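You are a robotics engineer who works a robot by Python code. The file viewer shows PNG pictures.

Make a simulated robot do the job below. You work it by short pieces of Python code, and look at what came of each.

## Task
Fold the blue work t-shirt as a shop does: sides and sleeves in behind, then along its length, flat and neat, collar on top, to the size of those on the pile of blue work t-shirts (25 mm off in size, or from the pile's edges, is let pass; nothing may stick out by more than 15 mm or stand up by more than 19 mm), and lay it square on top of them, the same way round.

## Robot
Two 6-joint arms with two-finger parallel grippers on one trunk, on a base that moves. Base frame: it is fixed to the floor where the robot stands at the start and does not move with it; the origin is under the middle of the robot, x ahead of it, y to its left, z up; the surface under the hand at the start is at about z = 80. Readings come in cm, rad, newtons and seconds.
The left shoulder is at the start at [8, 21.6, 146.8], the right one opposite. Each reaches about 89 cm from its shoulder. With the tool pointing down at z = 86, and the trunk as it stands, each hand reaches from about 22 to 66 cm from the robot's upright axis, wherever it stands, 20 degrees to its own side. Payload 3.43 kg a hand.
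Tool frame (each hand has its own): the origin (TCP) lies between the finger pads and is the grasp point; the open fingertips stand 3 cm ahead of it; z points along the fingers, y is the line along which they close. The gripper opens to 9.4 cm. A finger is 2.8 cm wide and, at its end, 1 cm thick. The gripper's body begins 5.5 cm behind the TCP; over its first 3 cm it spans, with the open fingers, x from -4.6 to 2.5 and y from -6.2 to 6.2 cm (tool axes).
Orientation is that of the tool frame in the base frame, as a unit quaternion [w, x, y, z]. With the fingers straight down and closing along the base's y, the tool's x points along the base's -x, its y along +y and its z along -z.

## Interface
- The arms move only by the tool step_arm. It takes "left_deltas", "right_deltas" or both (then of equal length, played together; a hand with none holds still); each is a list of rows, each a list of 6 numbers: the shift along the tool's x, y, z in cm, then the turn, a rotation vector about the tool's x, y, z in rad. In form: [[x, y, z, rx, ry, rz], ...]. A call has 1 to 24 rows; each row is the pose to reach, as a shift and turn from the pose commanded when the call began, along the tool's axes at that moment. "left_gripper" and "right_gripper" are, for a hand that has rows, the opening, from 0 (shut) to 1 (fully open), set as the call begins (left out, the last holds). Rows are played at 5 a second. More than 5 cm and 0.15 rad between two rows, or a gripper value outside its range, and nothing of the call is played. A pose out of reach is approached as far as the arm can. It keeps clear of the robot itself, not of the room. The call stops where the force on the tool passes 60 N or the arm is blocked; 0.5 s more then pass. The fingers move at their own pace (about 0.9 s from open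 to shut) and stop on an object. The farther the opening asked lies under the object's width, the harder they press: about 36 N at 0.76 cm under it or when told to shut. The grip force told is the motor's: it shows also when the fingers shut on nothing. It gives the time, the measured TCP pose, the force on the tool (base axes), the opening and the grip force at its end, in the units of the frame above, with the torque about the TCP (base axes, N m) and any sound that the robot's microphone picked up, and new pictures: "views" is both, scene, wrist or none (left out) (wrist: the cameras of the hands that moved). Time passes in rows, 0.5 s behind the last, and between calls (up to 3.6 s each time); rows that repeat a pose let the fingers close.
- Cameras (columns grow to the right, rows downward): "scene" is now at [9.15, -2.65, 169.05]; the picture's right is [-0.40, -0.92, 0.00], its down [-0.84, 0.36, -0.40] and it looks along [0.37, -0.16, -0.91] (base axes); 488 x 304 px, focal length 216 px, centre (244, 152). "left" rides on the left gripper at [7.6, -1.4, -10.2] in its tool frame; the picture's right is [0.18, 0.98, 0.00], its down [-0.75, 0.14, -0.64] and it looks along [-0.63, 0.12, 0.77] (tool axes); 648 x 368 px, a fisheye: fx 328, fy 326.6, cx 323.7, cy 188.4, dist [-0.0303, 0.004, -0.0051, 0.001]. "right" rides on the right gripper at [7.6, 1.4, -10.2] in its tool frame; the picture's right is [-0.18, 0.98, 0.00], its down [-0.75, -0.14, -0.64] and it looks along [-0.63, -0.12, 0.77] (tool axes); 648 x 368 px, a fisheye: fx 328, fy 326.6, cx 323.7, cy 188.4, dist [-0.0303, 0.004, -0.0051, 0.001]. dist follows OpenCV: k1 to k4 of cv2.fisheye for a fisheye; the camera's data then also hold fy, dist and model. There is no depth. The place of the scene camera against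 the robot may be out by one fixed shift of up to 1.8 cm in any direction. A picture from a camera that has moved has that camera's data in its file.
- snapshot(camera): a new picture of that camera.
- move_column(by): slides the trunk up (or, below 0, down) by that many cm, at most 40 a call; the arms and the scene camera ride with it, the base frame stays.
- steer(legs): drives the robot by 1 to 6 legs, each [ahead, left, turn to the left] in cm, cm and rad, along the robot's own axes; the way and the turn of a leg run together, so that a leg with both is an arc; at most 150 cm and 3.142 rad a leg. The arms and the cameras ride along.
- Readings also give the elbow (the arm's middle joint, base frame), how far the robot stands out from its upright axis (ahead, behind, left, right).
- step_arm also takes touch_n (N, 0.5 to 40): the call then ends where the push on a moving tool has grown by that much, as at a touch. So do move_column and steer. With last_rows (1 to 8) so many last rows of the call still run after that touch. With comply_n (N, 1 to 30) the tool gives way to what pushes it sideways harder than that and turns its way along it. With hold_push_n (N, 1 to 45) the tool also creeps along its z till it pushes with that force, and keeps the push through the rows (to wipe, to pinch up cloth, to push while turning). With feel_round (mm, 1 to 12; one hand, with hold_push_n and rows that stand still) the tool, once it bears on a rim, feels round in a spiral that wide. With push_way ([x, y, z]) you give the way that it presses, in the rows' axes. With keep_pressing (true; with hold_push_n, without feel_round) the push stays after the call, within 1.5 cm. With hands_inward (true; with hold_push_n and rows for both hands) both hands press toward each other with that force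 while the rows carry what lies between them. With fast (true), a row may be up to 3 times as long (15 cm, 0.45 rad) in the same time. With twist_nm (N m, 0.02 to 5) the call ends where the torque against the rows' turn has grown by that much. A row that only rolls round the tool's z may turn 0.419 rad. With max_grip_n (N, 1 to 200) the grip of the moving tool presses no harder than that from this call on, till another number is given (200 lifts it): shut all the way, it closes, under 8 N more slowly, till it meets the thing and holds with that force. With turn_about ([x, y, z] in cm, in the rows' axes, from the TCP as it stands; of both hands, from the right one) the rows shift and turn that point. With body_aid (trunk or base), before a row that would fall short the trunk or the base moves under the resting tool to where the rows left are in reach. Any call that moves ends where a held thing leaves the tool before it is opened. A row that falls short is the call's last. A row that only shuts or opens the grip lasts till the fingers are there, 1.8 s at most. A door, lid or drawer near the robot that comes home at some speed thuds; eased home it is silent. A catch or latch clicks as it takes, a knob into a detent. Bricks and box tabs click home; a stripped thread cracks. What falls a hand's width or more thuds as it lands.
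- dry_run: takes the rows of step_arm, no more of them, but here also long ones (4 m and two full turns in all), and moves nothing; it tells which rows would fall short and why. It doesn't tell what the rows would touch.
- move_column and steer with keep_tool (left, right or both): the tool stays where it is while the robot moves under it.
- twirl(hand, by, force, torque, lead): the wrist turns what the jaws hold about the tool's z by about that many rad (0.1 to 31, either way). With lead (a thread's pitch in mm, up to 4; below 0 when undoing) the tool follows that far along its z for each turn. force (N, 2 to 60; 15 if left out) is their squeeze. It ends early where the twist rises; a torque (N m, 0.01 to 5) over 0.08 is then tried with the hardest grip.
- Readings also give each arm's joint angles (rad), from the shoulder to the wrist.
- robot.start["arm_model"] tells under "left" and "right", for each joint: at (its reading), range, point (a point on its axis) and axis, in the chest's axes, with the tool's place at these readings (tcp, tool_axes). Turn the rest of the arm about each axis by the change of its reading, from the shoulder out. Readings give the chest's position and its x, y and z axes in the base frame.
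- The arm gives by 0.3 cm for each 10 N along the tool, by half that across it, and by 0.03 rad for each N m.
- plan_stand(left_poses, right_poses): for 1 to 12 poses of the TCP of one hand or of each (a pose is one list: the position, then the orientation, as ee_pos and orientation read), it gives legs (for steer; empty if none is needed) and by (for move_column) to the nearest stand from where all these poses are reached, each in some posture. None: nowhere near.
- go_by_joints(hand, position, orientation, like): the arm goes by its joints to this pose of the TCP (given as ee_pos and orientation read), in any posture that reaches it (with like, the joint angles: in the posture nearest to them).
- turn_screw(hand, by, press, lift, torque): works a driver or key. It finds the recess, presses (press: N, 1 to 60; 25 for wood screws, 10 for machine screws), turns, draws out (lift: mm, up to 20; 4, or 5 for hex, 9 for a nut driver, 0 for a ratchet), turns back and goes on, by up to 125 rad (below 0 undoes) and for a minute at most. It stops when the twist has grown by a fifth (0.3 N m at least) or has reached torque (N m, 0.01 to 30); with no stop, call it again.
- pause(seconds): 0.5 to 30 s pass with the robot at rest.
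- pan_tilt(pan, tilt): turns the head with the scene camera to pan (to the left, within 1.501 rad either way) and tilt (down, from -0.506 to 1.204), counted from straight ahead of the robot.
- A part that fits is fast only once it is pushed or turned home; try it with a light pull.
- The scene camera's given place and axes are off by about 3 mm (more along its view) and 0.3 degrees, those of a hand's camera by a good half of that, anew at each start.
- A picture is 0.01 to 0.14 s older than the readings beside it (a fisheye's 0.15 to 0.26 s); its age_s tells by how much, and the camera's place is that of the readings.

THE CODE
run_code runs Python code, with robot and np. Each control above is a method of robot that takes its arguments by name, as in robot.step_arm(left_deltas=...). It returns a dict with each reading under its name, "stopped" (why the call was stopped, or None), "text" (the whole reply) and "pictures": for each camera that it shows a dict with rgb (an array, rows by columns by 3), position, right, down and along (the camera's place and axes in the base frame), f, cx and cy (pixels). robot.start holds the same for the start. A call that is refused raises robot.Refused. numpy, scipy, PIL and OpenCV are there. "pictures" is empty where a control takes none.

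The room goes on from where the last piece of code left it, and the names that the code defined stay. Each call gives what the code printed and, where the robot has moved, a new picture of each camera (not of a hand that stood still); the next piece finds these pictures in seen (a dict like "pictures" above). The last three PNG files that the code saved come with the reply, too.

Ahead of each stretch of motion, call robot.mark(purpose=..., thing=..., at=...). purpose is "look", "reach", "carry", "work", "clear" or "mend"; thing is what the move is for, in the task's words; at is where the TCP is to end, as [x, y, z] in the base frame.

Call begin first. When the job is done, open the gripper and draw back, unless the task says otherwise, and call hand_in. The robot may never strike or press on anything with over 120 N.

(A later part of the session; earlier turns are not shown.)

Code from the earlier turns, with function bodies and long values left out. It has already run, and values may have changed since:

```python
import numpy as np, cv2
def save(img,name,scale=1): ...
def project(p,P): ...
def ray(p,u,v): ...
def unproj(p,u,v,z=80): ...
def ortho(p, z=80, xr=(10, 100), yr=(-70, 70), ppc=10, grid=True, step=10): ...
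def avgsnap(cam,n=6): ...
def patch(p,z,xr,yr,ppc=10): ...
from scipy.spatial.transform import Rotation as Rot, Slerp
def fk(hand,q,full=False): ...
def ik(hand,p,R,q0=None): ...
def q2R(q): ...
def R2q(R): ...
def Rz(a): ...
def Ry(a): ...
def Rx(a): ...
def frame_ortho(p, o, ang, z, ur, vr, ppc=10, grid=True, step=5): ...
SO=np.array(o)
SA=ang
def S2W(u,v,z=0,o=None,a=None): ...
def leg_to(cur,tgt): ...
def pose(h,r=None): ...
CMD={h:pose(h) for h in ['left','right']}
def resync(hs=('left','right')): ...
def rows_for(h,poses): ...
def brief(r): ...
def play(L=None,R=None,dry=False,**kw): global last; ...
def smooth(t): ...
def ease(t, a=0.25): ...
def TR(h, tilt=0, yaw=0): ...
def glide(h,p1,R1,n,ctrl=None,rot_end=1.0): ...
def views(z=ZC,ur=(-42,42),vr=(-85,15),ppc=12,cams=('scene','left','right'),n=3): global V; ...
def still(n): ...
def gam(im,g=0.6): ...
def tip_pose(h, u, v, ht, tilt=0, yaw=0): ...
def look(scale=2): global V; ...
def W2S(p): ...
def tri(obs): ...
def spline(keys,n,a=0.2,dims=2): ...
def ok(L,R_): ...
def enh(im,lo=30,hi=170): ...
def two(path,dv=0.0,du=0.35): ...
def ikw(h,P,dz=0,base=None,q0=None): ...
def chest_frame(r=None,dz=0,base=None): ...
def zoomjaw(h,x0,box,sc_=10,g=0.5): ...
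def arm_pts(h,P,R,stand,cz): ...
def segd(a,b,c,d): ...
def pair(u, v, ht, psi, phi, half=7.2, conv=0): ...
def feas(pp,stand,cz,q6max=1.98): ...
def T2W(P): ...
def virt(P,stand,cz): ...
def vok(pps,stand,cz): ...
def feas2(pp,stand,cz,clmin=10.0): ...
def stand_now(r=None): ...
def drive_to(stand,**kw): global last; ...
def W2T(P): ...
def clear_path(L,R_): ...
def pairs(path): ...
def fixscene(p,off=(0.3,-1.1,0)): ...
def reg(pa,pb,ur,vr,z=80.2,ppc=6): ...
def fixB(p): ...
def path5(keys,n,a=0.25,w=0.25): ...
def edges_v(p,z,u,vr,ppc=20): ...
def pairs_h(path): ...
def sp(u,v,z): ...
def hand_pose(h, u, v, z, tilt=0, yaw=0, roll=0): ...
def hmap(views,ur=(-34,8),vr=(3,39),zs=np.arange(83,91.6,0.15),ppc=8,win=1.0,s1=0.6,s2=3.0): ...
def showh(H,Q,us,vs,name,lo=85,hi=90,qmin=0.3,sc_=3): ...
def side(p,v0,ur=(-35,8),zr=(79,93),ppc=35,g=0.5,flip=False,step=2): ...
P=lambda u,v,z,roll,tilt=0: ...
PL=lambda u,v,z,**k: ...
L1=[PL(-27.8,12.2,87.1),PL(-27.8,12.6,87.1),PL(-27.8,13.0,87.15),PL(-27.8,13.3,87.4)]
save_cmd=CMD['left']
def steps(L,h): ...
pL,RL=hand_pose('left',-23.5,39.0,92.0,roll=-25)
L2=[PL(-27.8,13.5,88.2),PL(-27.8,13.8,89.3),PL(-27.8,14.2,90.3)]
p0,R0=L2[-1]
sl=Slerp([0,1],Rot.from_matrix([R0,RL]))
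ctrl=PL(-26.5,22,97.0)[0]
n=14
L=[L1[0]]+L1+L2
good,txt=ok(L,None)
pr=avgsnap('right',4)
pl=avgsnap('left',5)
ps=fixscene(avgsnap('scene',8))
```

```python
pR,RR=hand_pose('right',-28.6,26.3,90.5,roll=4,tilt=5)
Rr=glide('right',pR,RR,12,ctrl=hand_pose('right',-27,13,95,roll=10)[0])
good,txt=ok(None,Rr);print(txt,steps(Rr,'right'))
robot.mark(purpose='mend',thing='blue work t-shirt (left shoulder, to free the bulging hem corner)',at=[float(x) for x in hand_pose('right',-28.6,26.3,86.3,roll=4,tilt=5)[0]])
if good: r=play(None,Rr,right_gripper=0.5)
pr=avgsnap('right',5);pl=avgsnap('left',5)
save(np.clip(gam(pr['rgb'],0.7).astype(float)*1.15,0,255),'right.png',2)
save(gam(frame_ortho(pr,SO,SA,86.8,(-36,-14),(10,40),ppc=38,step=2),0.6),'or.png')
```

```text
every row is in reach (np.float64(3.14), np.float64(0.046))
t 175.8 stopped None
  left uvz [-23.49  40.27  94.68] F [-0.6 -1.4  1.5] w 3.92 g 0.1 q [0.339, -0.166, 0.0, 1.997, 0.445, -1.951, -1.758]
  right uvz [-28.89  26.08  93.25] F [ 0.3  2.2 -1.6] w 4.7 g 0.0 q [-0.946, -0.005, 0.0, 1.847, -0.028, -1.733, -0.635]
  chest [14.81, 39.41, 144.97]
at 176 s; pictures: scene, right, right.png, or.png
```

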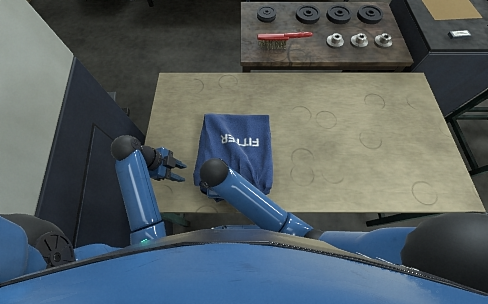

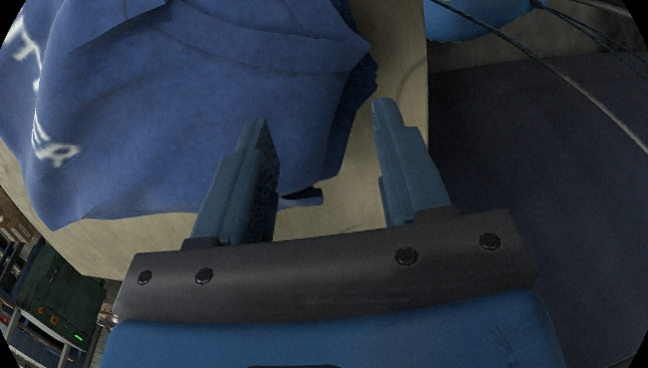

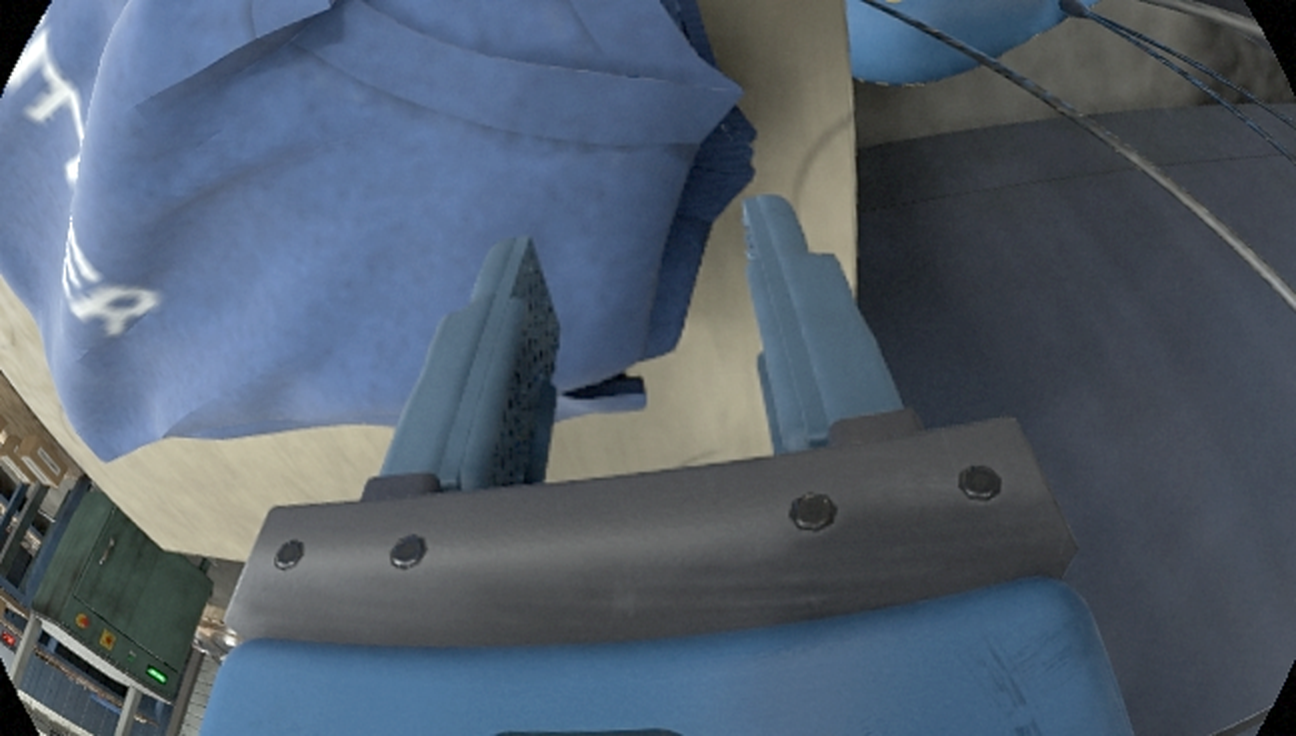

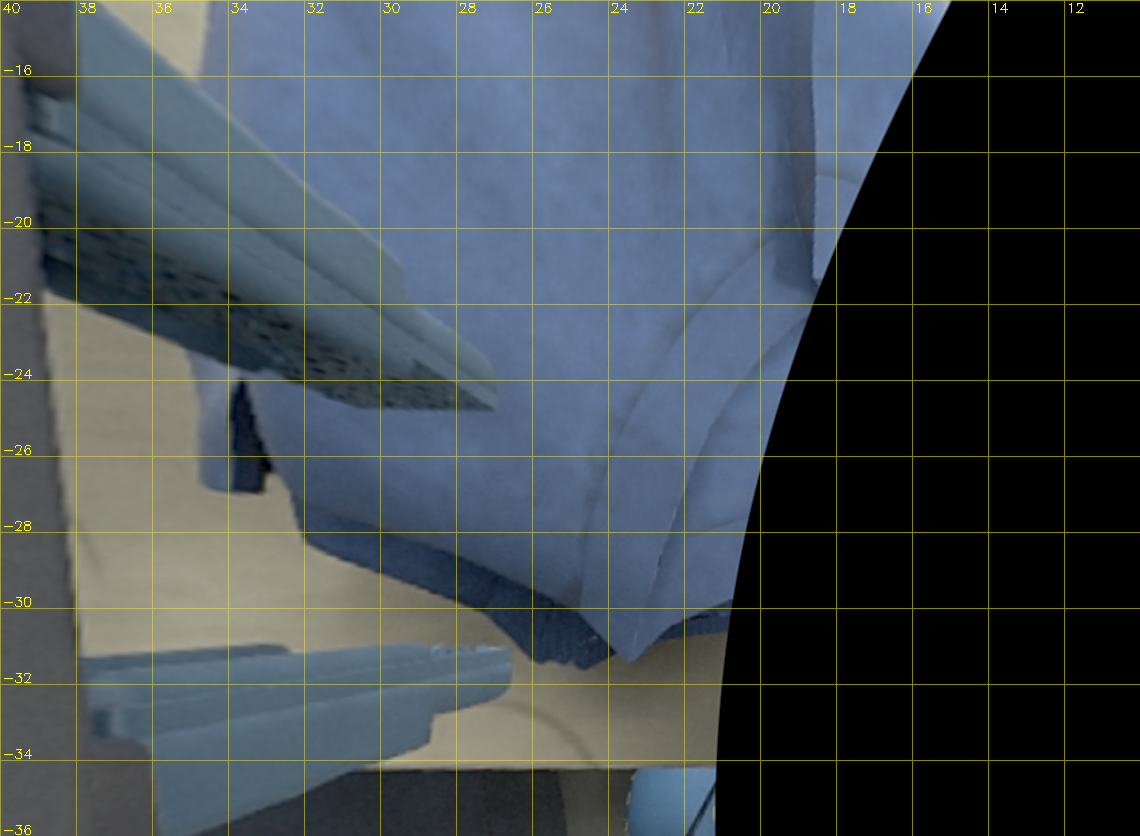

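```python
pR,RR=hand_pose('right',-28.15,26.5,87.2,roll=2,tilt=5)
Rr=glide('right',pR,RR,4)
good,txt=ok(None,Rr);print(txt)
if good:
    r=play(None,Rr,right_gripper=0.44)
    r=play(None,[CMD['right']]*6,hold_push_n=6.5)
    p,R=CMD['right'];print(np.round(W2S(p+3*R[:,2]),2))
pr=avgsnap('right',4);pl=avgsnap('left',4)
save(np.clip(gam(pr['rgb'],0.7).astype(float)*1.15,0,255),'right.png',2)
save(np.clip(gam(pl['rgb'],0.7).astype(float)*1.15,0,255),'left.png',2)
```

```text
every row is in reach
t 177.1 stopped None
  left uvz [-23.49  40.26  94.68] F [-0.5 -1.4  1.5] w 3.92 g 0.0 q [0.339, -0.166, 0.0, 1.997, 0.445, -1.951, -1.758]
  right uvz [-28.46  26.31  89.97] F [ 0.8  0.  -0.1] w 4.1 g 0.0 q [-0.951, 0.012, 0.0, 1.724, -0.045, -1.655, -0.634]
  chest [14.81, 39.4, 144.97]
t 178.8 stopped None
  left uvz [-23.51  40.26  94.67] F [-0.5 -1.4  1.4] w 3.92 g 0.1 q [0.339, -0.166, 0.0, 1.997, 0.445, -1.951, -1.758]
  right uvz [-28.38  26.35  88.97] F [-1.2  0.9  2.4] w 4.1 g 0.0 q [-0.949, 0.016, 0.0, 1.689, -0.045, -1.625, -0.632]
  chest [14.79, 39.4, 144.97]
[-28.13  26.47  85.98]
at 179 s; pictures: scene, right, right.png, left.png
```

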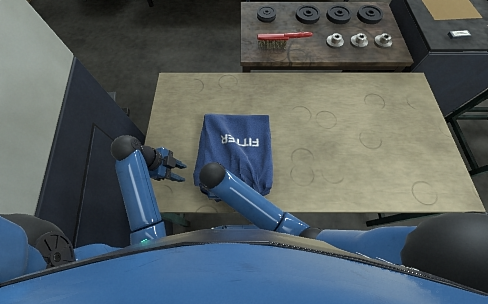

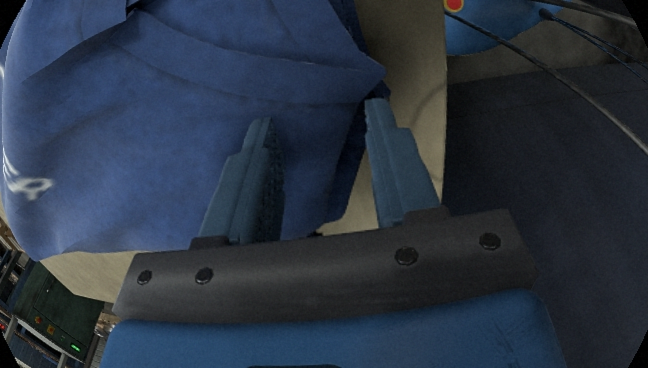

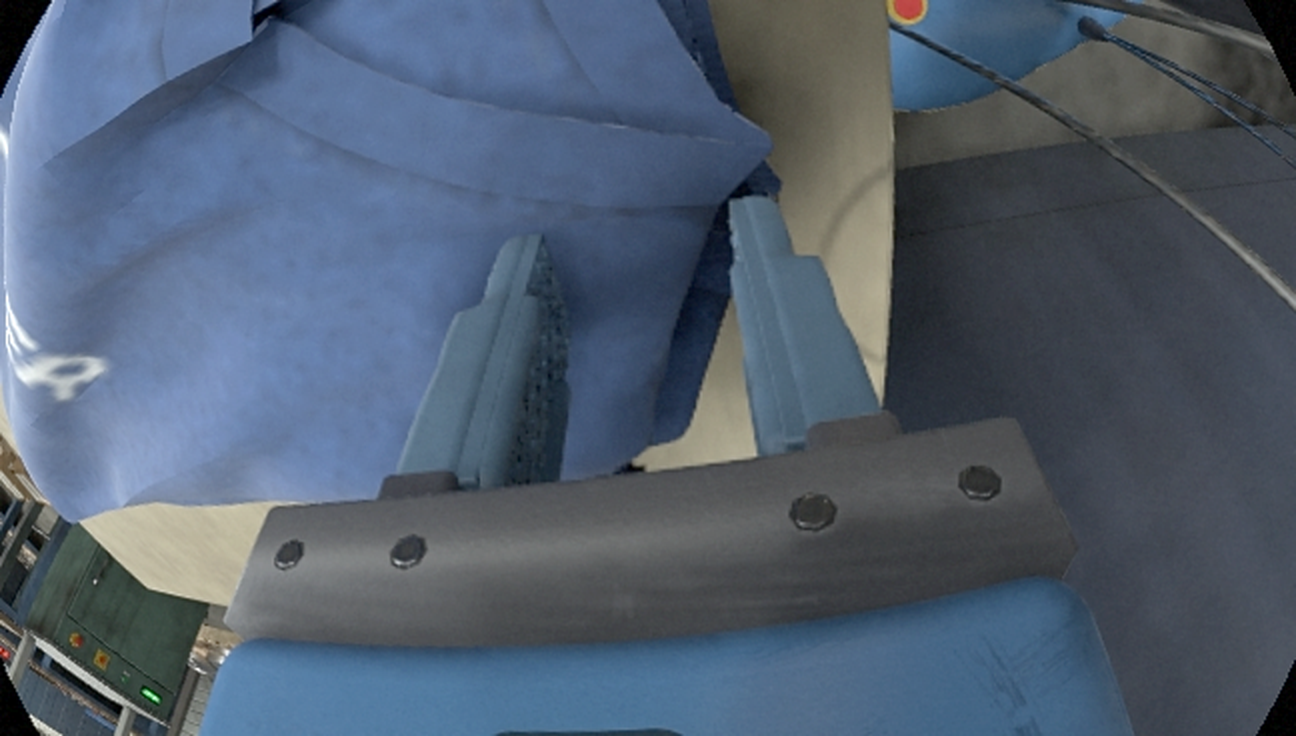

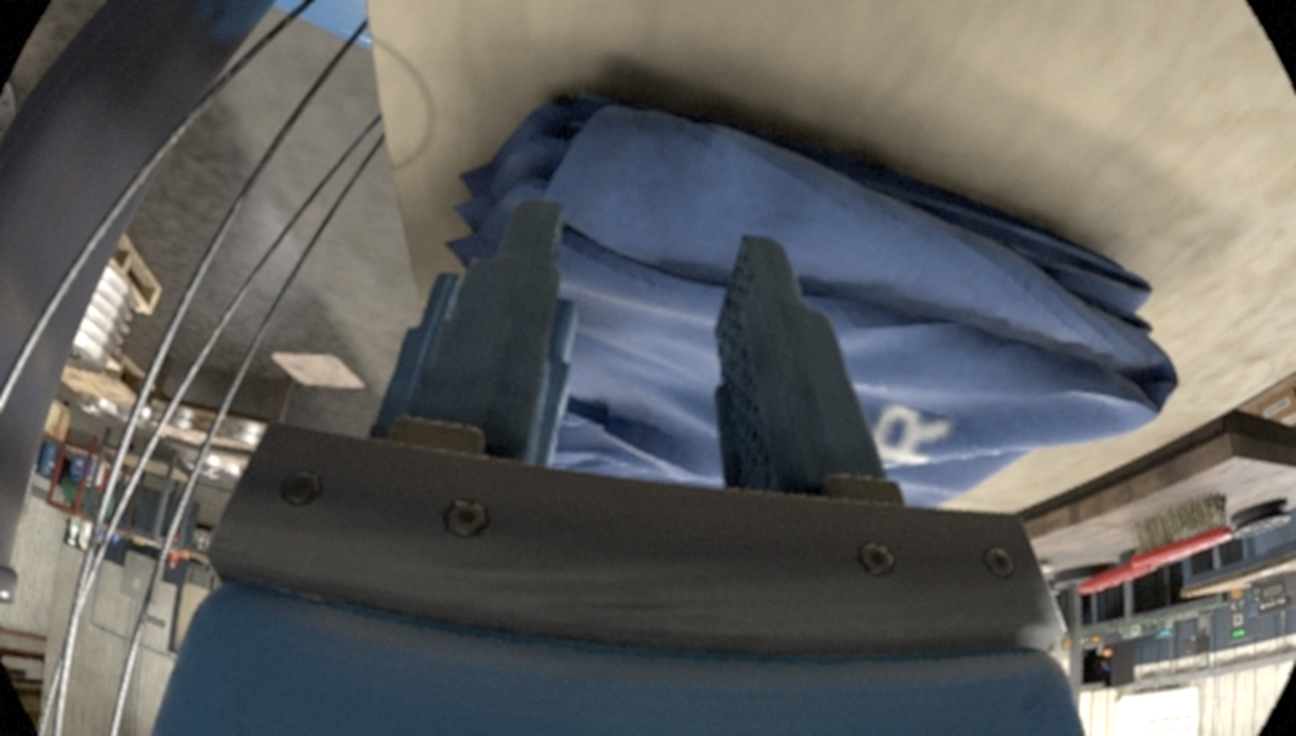

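```python
for g,n in ((0.28,2),(0.14,2),(0.0,3)):
    r=play(None,[CMD['right']]*n,hold_push_n=5,right_gripper=g)
p,R=CMD['right'];print(np.round(W2S(p+3*R[:,2]),2))
pr=avgsnap('right',4);pl=avgsnap('left',4)
save(np.clip(gam(pr['rgb'],0.7).astype(float)*1.15,0,255),'right.png',2)
save(np.clip(gam(pl['rgb'],0.7).astype(float)*1.15,0,255),'left.png',2)
```

```text
t 180.2 stopped None
  left uvz [-23.52  40.25  94.69] F [-0.5 -1.4  1.5] w 3.92 g 0.1 q [0.339, -0.166, 0.0, 1.997, 0.445, -1.951, -1.758]
  right uvz [-28.35  26.4   88.91] F [0.9 1.4 5.8] w 2.45 g 1.4 q [-0.951, 0.017, 0.0, 1.686, -0.051, -1.621, -0.63]
  chest [14.76, 39.39, 144.97]
t 181.8 stopped stopped in row 2 (right hand): the held thing left the tool; the commanded pose is now the measured one
  left uvz [-23.51  40.27  94.69] F [-0.5 -1.4  1.5] w 3.92 g 0.0 q [0.339, -0.166, 0.0, 1.998, 0.445, -1.951, -1.758]
  right uvz [-28.27  26.44  89.11] F [ 0.5 -2.5  1. ] w 1.27 g 2.3 q [-0.951, 0.019, 0.0, 1.689, -0.052, -1.628, -0.632]
  chest [14.78, 39.4, 144.97]
t 183.4 stopped None
  left uvz [-23.49  40.28  94.68] F [-0.9 -1.2  0.7] w 3.92 g 0.1 q [0.339, -0.166, 0.0, 1.997, 0.445, -1.951, -1.758]
  right uvz [-28.21  26.48  89.15] F [ 2.4 -1.   6.2] w 0.28 g 22.2 q [-0.951, 0.021, 0.0, 1.689, -0.051, -1.628, -0.635]
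  chest [14.8, 39.43, 144.97]
[-27.94  26.59  86.16]
at 184 s; pictures: scene, right, right.png, left.png
```

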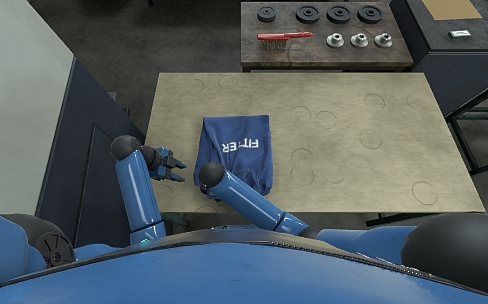

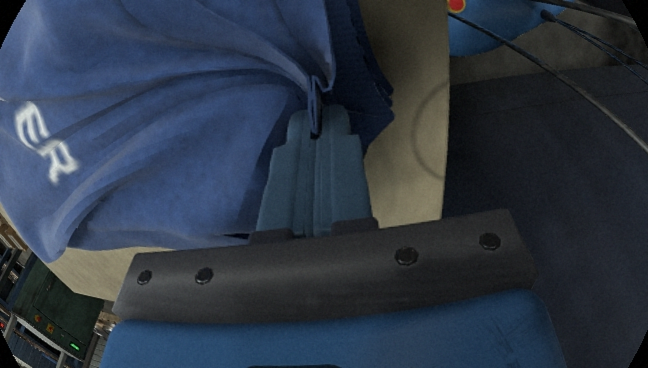

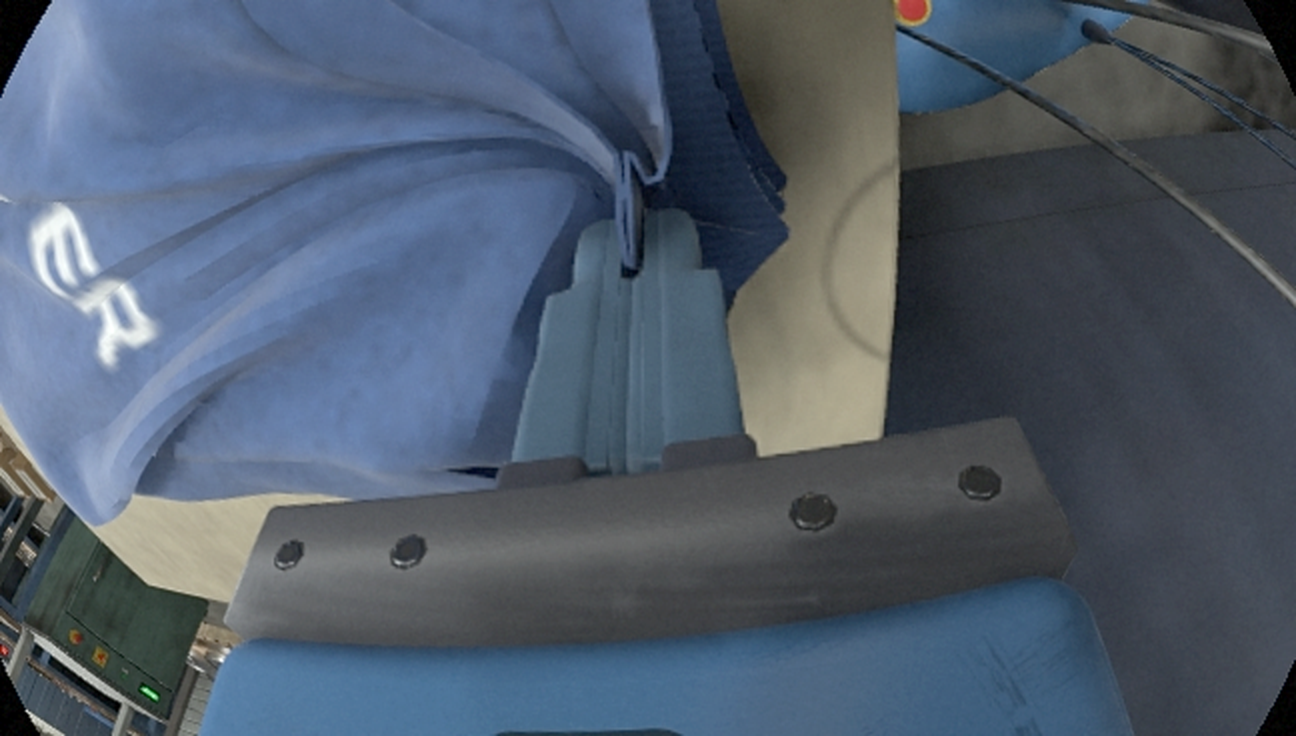

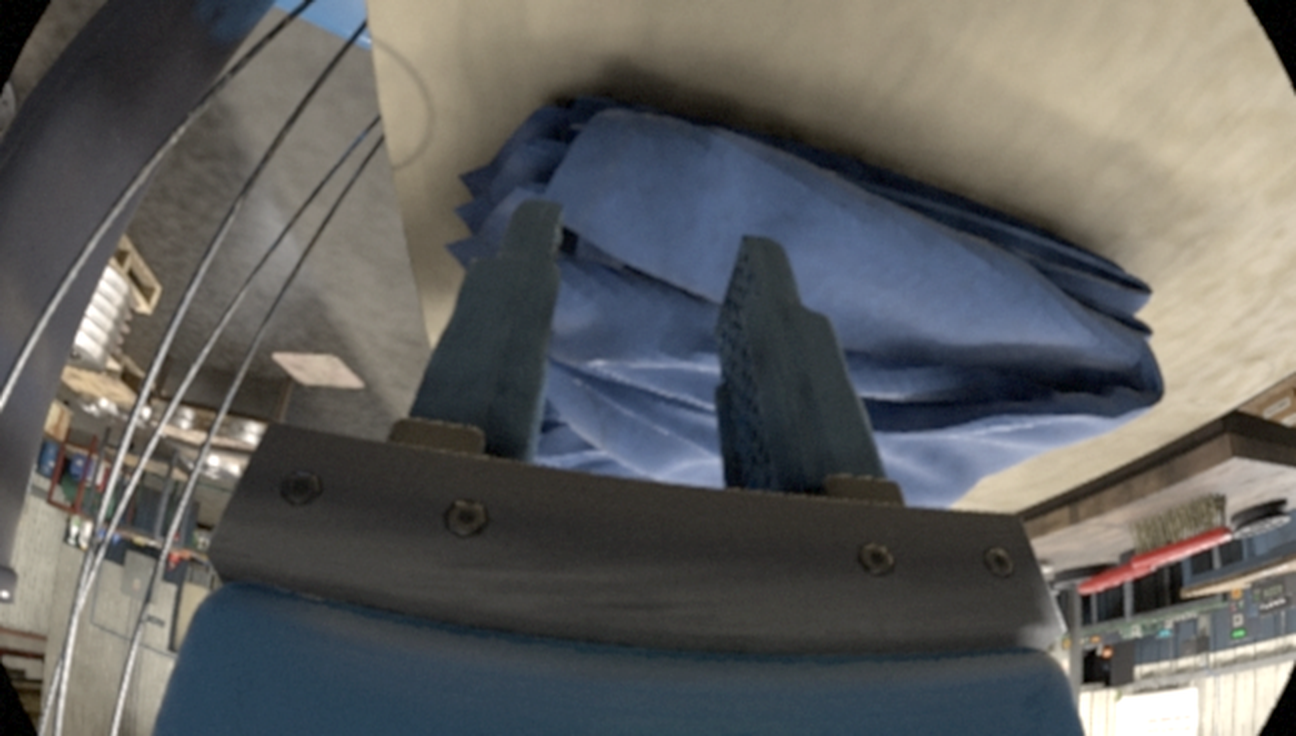

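```python
ps=fixscene(avgsnap('scene',8))
save(gam(frame_ortho(ps,SO,SA,87.3,(-35,8),(0,42),ppc=22,step=2),0.7),'os.png')
save(gam(frame_ortho(pr,SO,SA,87.3,(-36,6),(15,40),ppc=24,step=2),0.6),'or.png')
save(side(pl,33.0,ur=(-35,8),zr=(79,95),flip=True,g=0.55),'sideL.png')
```

```text
at 184 s; pictures: os.png, or.png, sideL.png
```

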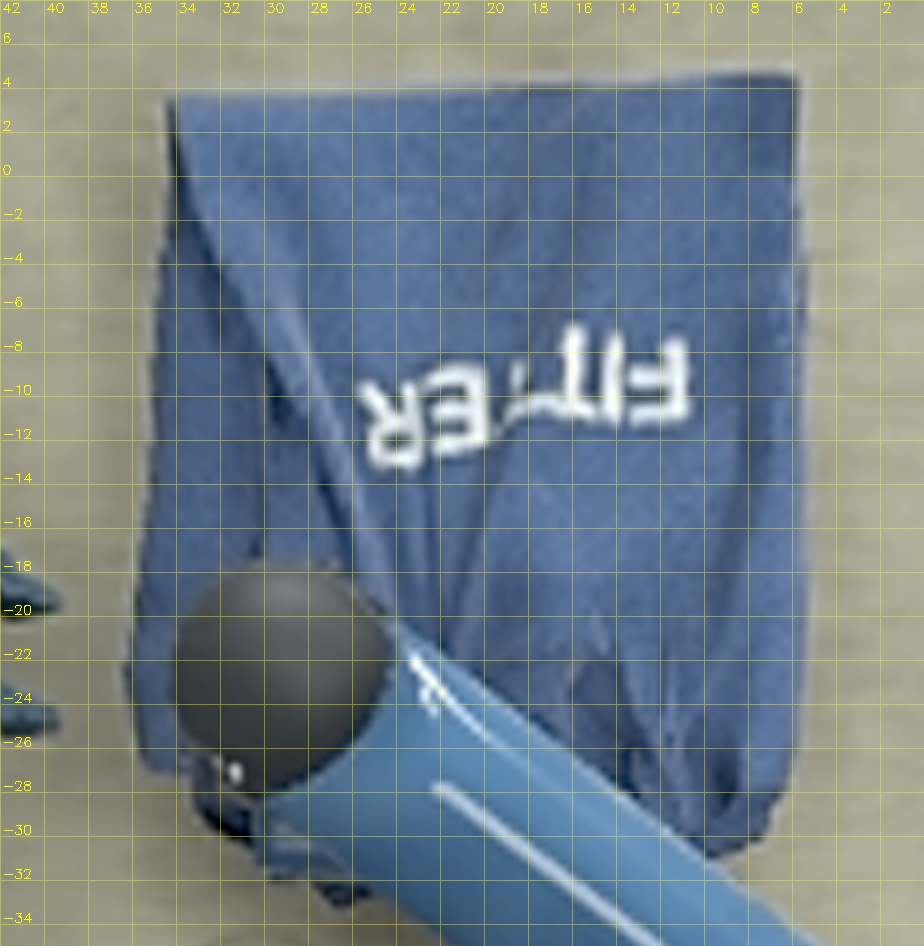

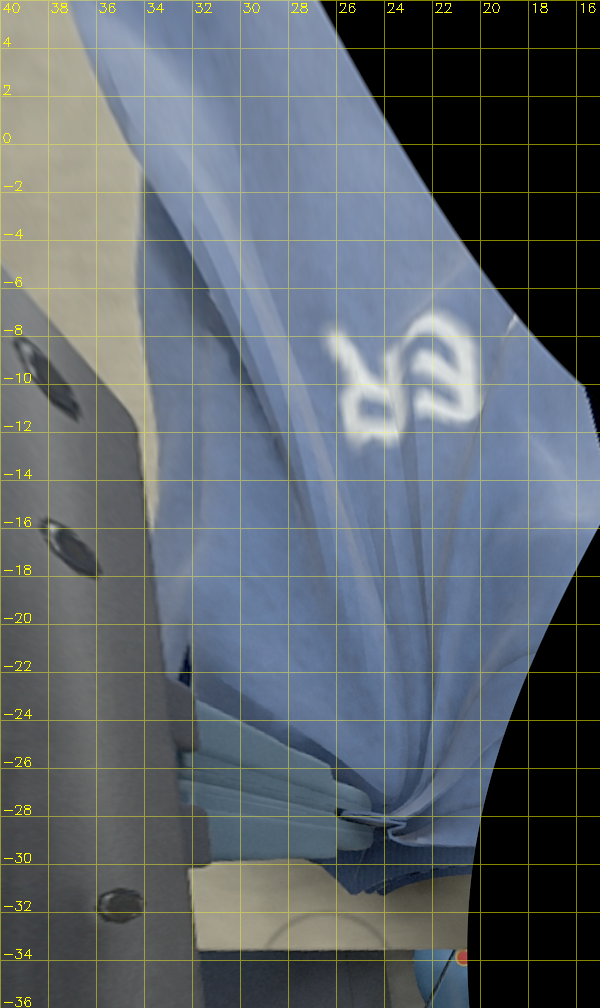

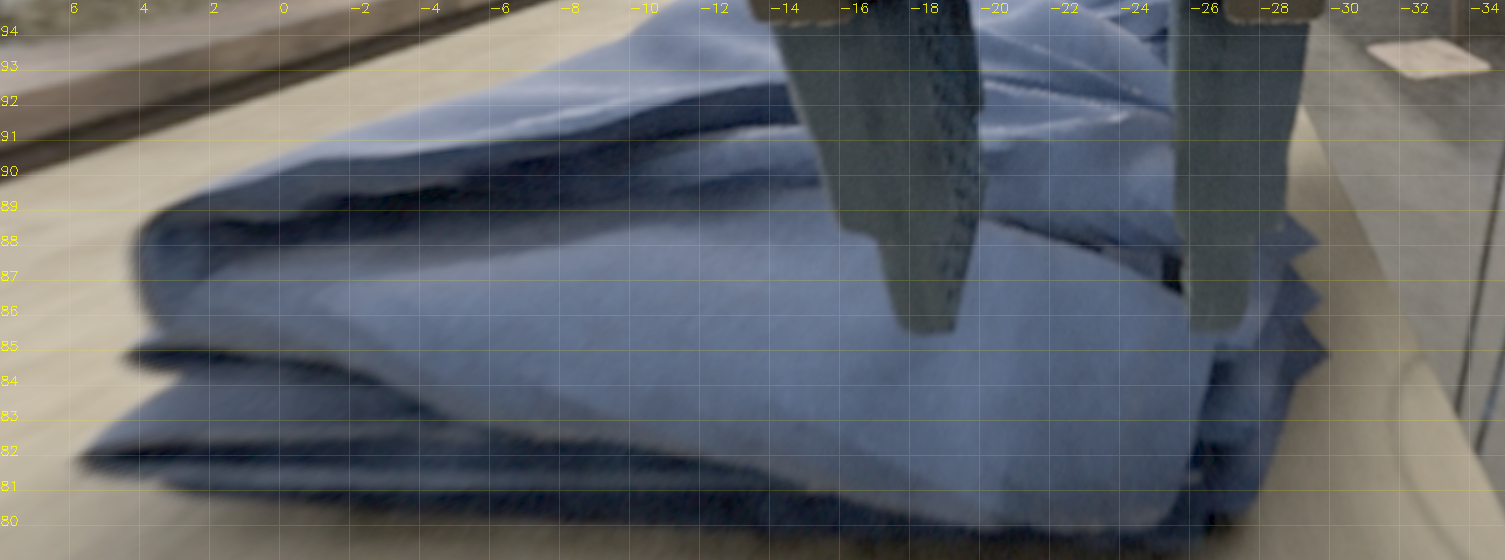

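```python
p,R=hand_pose('right',-18.0,19.5,96.8,roll=5,tilt=5)
ctrl=hand_pose('right',-26.0,26.0,95.5,roll=3,tilt=5)[0]
Rr=glide('right',p,R,10,ctrl=ctrl)
good,txt=ok(None,Rr);print(txt)
robot.mark(purpose='mend',thing='blue work t-shirt (peel the left shoulder back)',at=[float(x) for x in p])
if good: r=play(None,Rr)
pr=avgsnap('right',4);pl=avgsnap('left',5);ps=fixscene(avgsnap('scene',8))
save(np.clip(gam(pr['rgb'],0.7).astype(float)*1.15,0,255),'right.png',2)
save(np.clip(gam(pl['rgb'],0.7).astype(float)*1.15,0,255),'left.png',2)
save(gam(frame_ortho(ps,SO,SA,87.0,(-35,8),(0,42),ppc=22,step=2),0.7),'os.png')
```

```text
every row is in reach
t 186.1 stopped None
  left uvz [-23.5   40.27  94.69] F [-1.  -1.3  0.7] w 3.92 g 0.1 q [0.339, -0.166, 0.0, 1.998, 0.445, -1.951, -1.758]
  right uvz [-18.36  19.15  99.57] F [-0.  -1.1 -1.3] w 0.28 g 22.0 q [-0.602, 0.106, 0.0, 1.918, 0.021, -1.904, -0.96]
  chest [14.8, 39.41, 144.97]
at 186 s; pictures: scene, right, right.png, left.png, os.png
```

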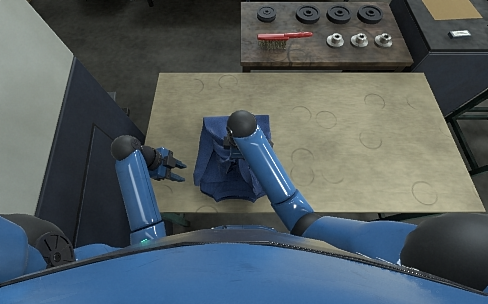

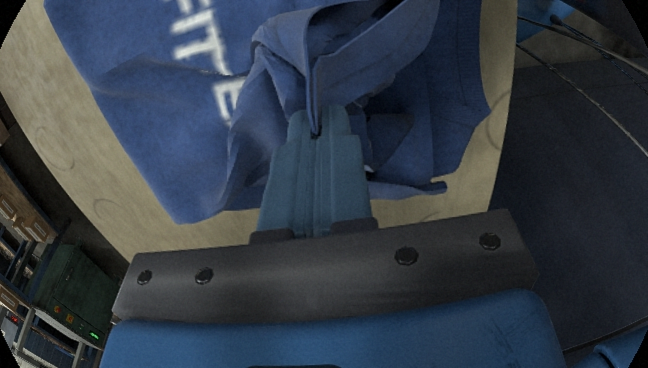

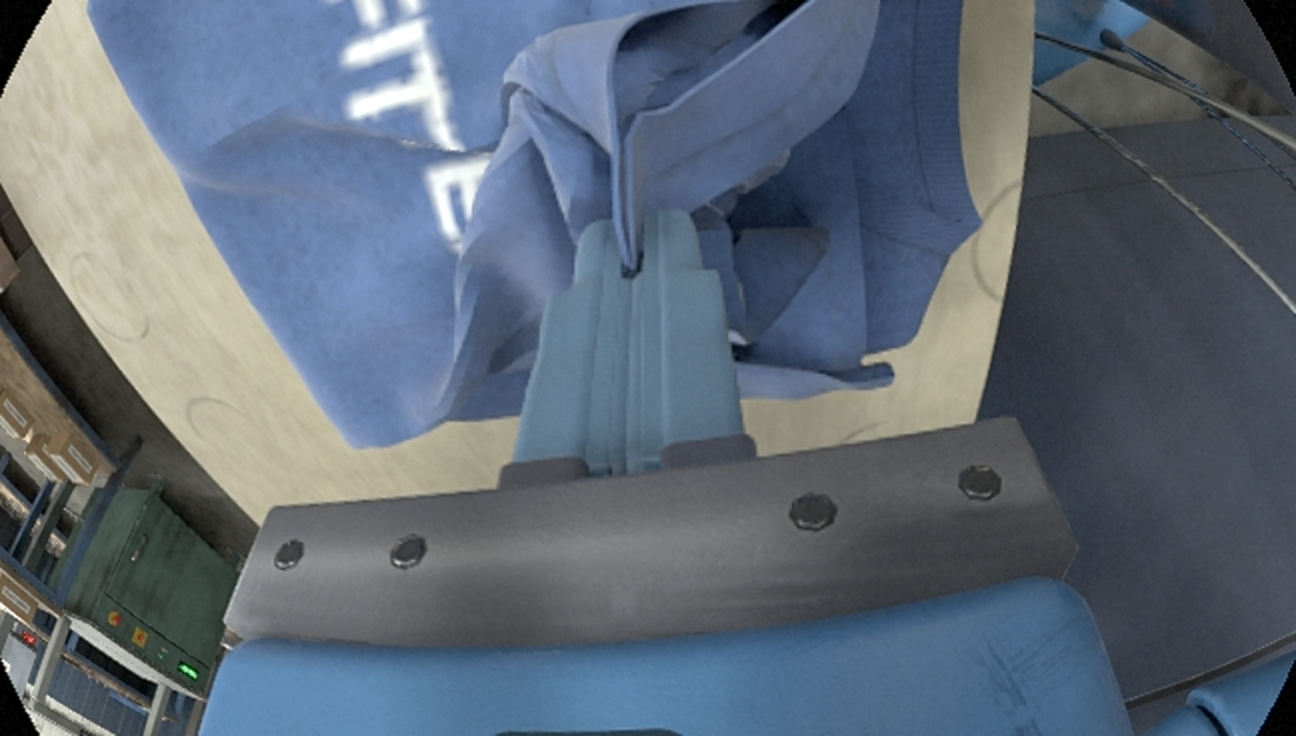

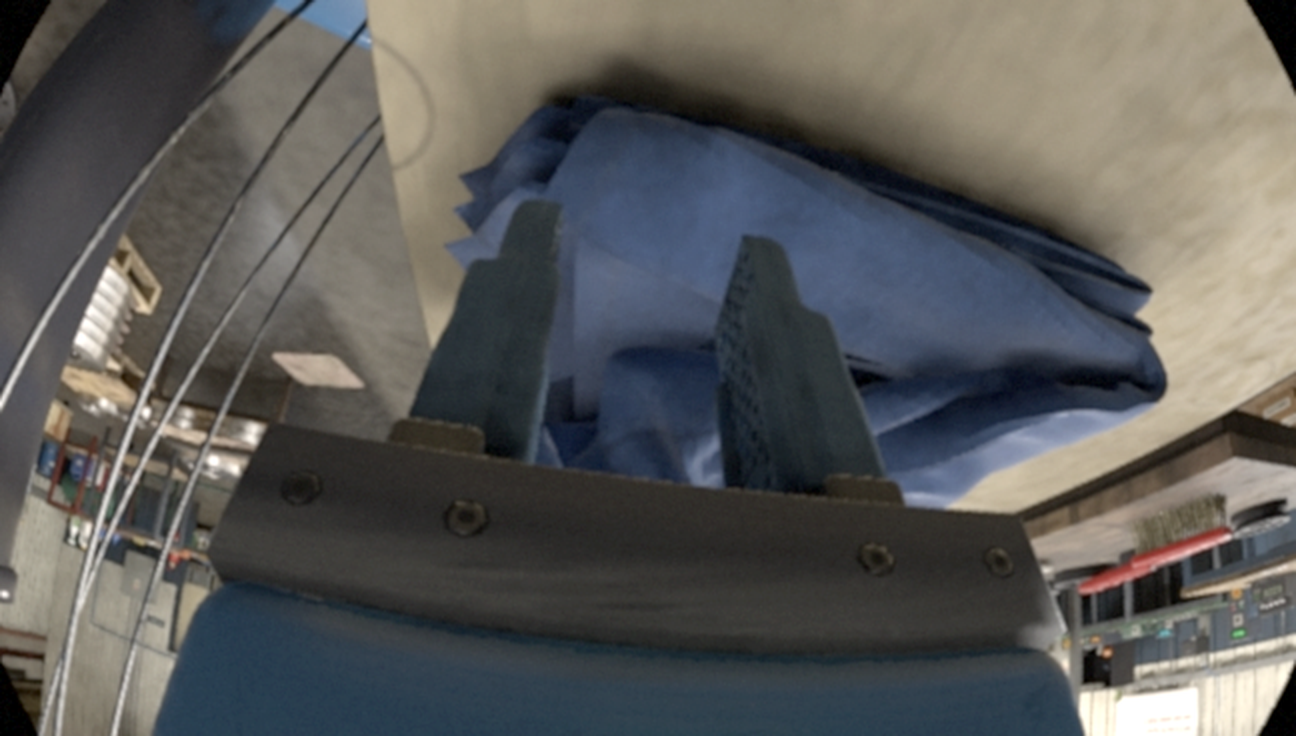

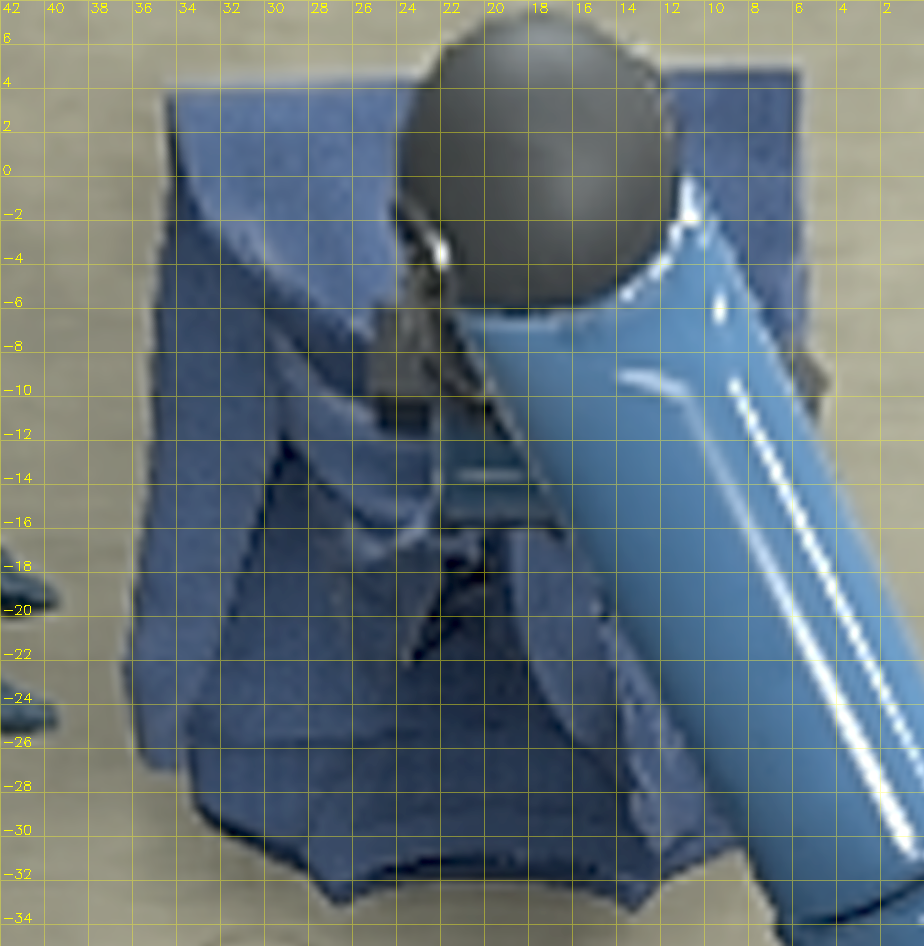

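```python
save(gam(frame_ortho(pr,SO,SA,86.8,(-32,0),(16,40),ppc=32,step=2),0.6),'or.png')
save(np.clip(gam(frame_ortho(pl,SO,SA,86.8,(-32,6),(16,42),ppc=28,step=2),0.6).astype(float)*1.15,0,255),'ol.png')
save(np.clip(gam(pr['rgb'][90:215,340:500],0.7).astype(float)*1.3,0,255),'rcrop.png',7)
```

```text
at 186 s; pictures: or.png, ol.png, rcrop.png
```

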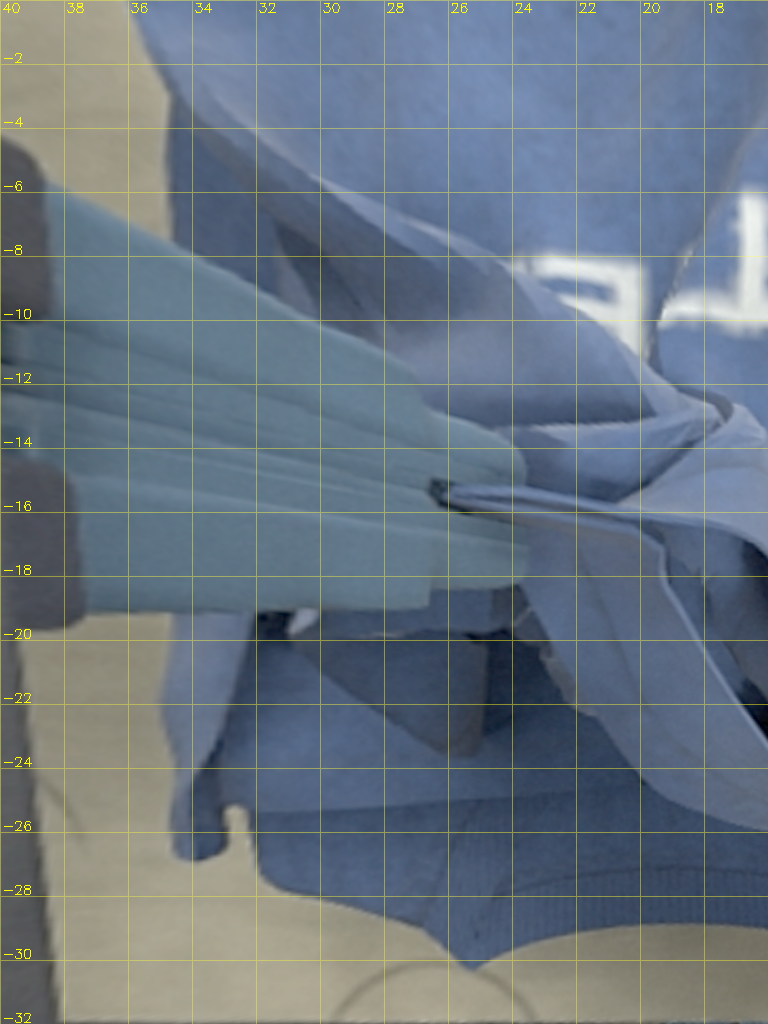

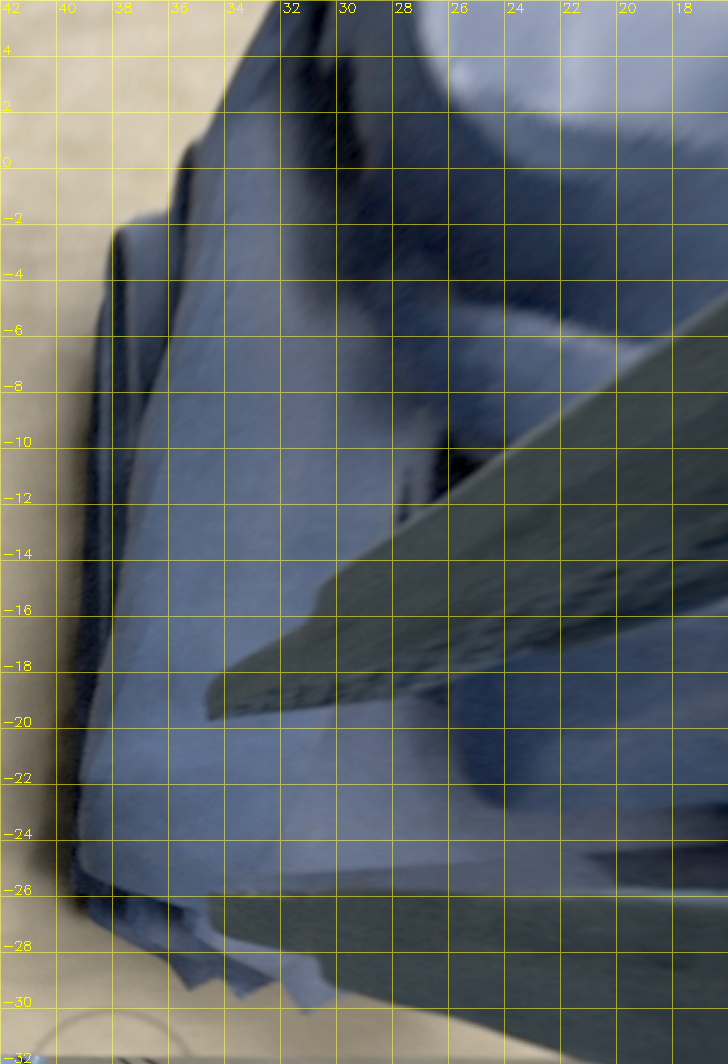

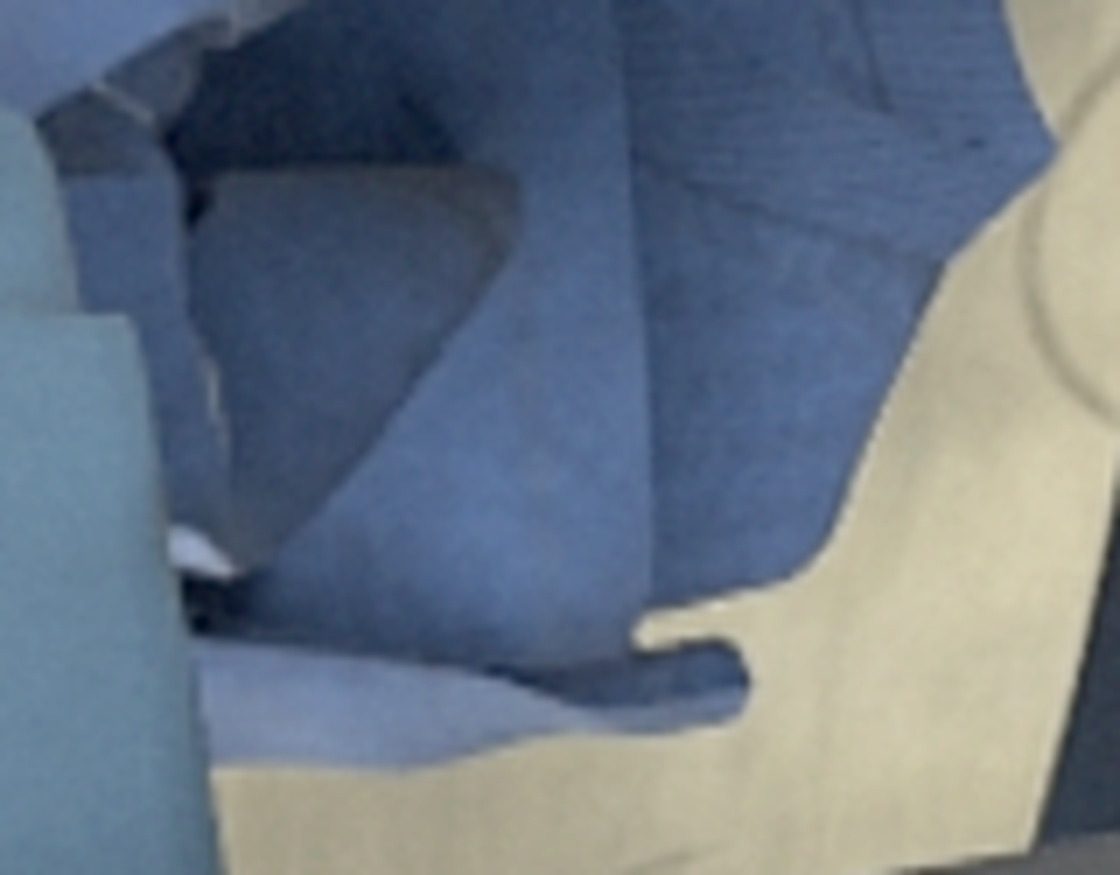

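```python
print('cams',np.round(W2S(np.array(pl['position'])),1),np.round(W2S(np.array(pr['position'])),1),np.round(W2S(np.array(ps['position'])),1))
def rp(x,y): return (pr,340+x/7,90+y/7)
print('loop bottom',tri([rp(745,690),(pl,300,54)]))
def o2(p,u,v,z):
    x,y=project(p,S2W(u,v,z)[None,:]);return (p,float(x[0]),float(y[0]))
print('loop bottom+scene',tri([rp(745,690),(pl,300,54),o2(ps,-27,35.3,87)]))
for a,b in [((-19.2,32.2),(-19.3,30.3)),((-22,32.7),(-22,31.4)),((-23.8,33.5),(-24,32.4)),((-25.3,32),(-25.2,32.3)),((-25.0,26),(-24.8,26))]:
    print(a,b,tri([o2(pr,*a,86.8),o2(pl,*b,86.8)]))
im=pl['rgb'][30:230,240:450]
g=im.astype(float).sum(2);g=np.clip((g-120)/(330-120),0,1)*255
save(np.dstack([g]*3),'lc.png',5)
```

```text
cams [-24.8  51.5 100.6] [-20.7  10.7 108.9] [-49.2  16.6 167.2]
loop bottom (array([-26.3,  36.6,  84.4]), array([1.19, 1.19]))
loop bottom+scene (array([-26.3,  36.3,  84.3]), array([1.23, 1.2 , 0.33]))
(-19.2, 32.2) (-19.3, 30.3) (array([-19.4,  31.4,  87.5]), array([0.17, 0.17]))
(-22, 32.7) (-22, 31.4) (array([-22. ,  32.2,  87.3]), array([0.07, 0.07]))
(-23.8, 33.5) (-24, 32.4) (array([-23.9,  33. ,  87.2]), array([0.15, 0.15]))
(-25.3, 32) (-25.2, 32.3) (array([-25.3,  32.1,  86.7]), array([0.06, 0.06]))
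(-25.0, 26) (-24.8, 26) (array([-24.9,  26. ,  86.8]), array([0.1, 0.1]))
at 186 s; pictures: lc.png
```

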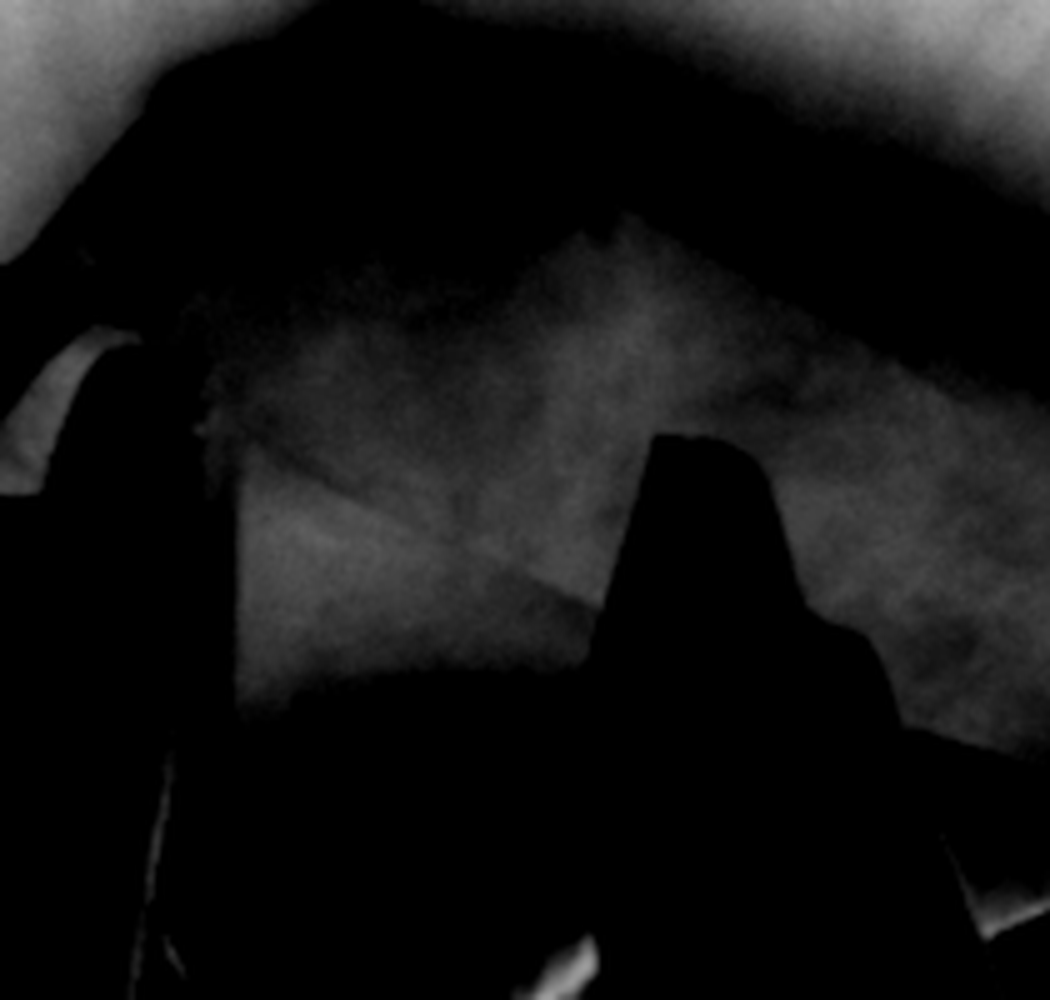

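```python
pL,RL=hand_pose('left',-22.3,33.6,89.6,yaw=78,roll=0)
p0,R0=CMD['left'];sl=Slerp([0,1],Rot.from_matrix([R0,RL]));n=14;L=[]
for i in range(1,n+1):
    s=i/n;t=float(ease(s));tr=0.6*s+0.4*t
    L.append((p0+(pL-p0)*t+np.array([0,0,1.0*np.sin(np.pi*s)]),sl(min(1,tr)).as_matrix()))
pR,RR=hand_pose('right',-16.8,17.3,97.8,roll=11,tilt=8)
Rr=glide('right',pR,RR,n)
good,txt=ok(L,Rr);print(txt,steps(L,'left'))
robot.mark(purpose='mend',thing='blue work t-shirt (left flap at the hem)',at=[float(x) for x in hand_pose('left',-22.3,33.6,86.7,yaw=78)[0]])
if good: r=play(L,Rr,left_gripper=0.55)
pr=avgsnap('right',4);pl=avgsnap('left',5)
save(np.clip(gam(pr['rgb'],0.7).astype(float)*1.15,0,255),'right.png',2)
save(np.clip(gam(pl['rgb'],0.7).astype(float)*1.2,0,255),'left.png',2)
save(np.clip(gam(frame_ortho(pl,SO,SA,86.8,(-32,-8),(16,42),ppc=36,step=2),0.6).astype(float)*1.15,0,255),'ol.png')
```

```text
every row is in reach (np.float64(0.72), np.float64(0.115))
t 189.6 stopped None
  left uvz [-22.29  33.57  92.55] F [ 0.  -1.9  1.1] w 5.12 g 0.1 q [-0.194, -0.162, 0.0, 1.988, -0.002, -1.829, -0.009]
  right uvz [-17.27  16.66 100.45] F [-0.8 -0.1 -0.9] w 0.28 g 22.0 q [-0.496, 0.051, 0.0, 2.002, 0.101, -1.843, -1.023]
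  chest [14.83, 39.39, 144.97]
at 190 s; pictures: scene, right, left, right.png, left.png, ol.png
```

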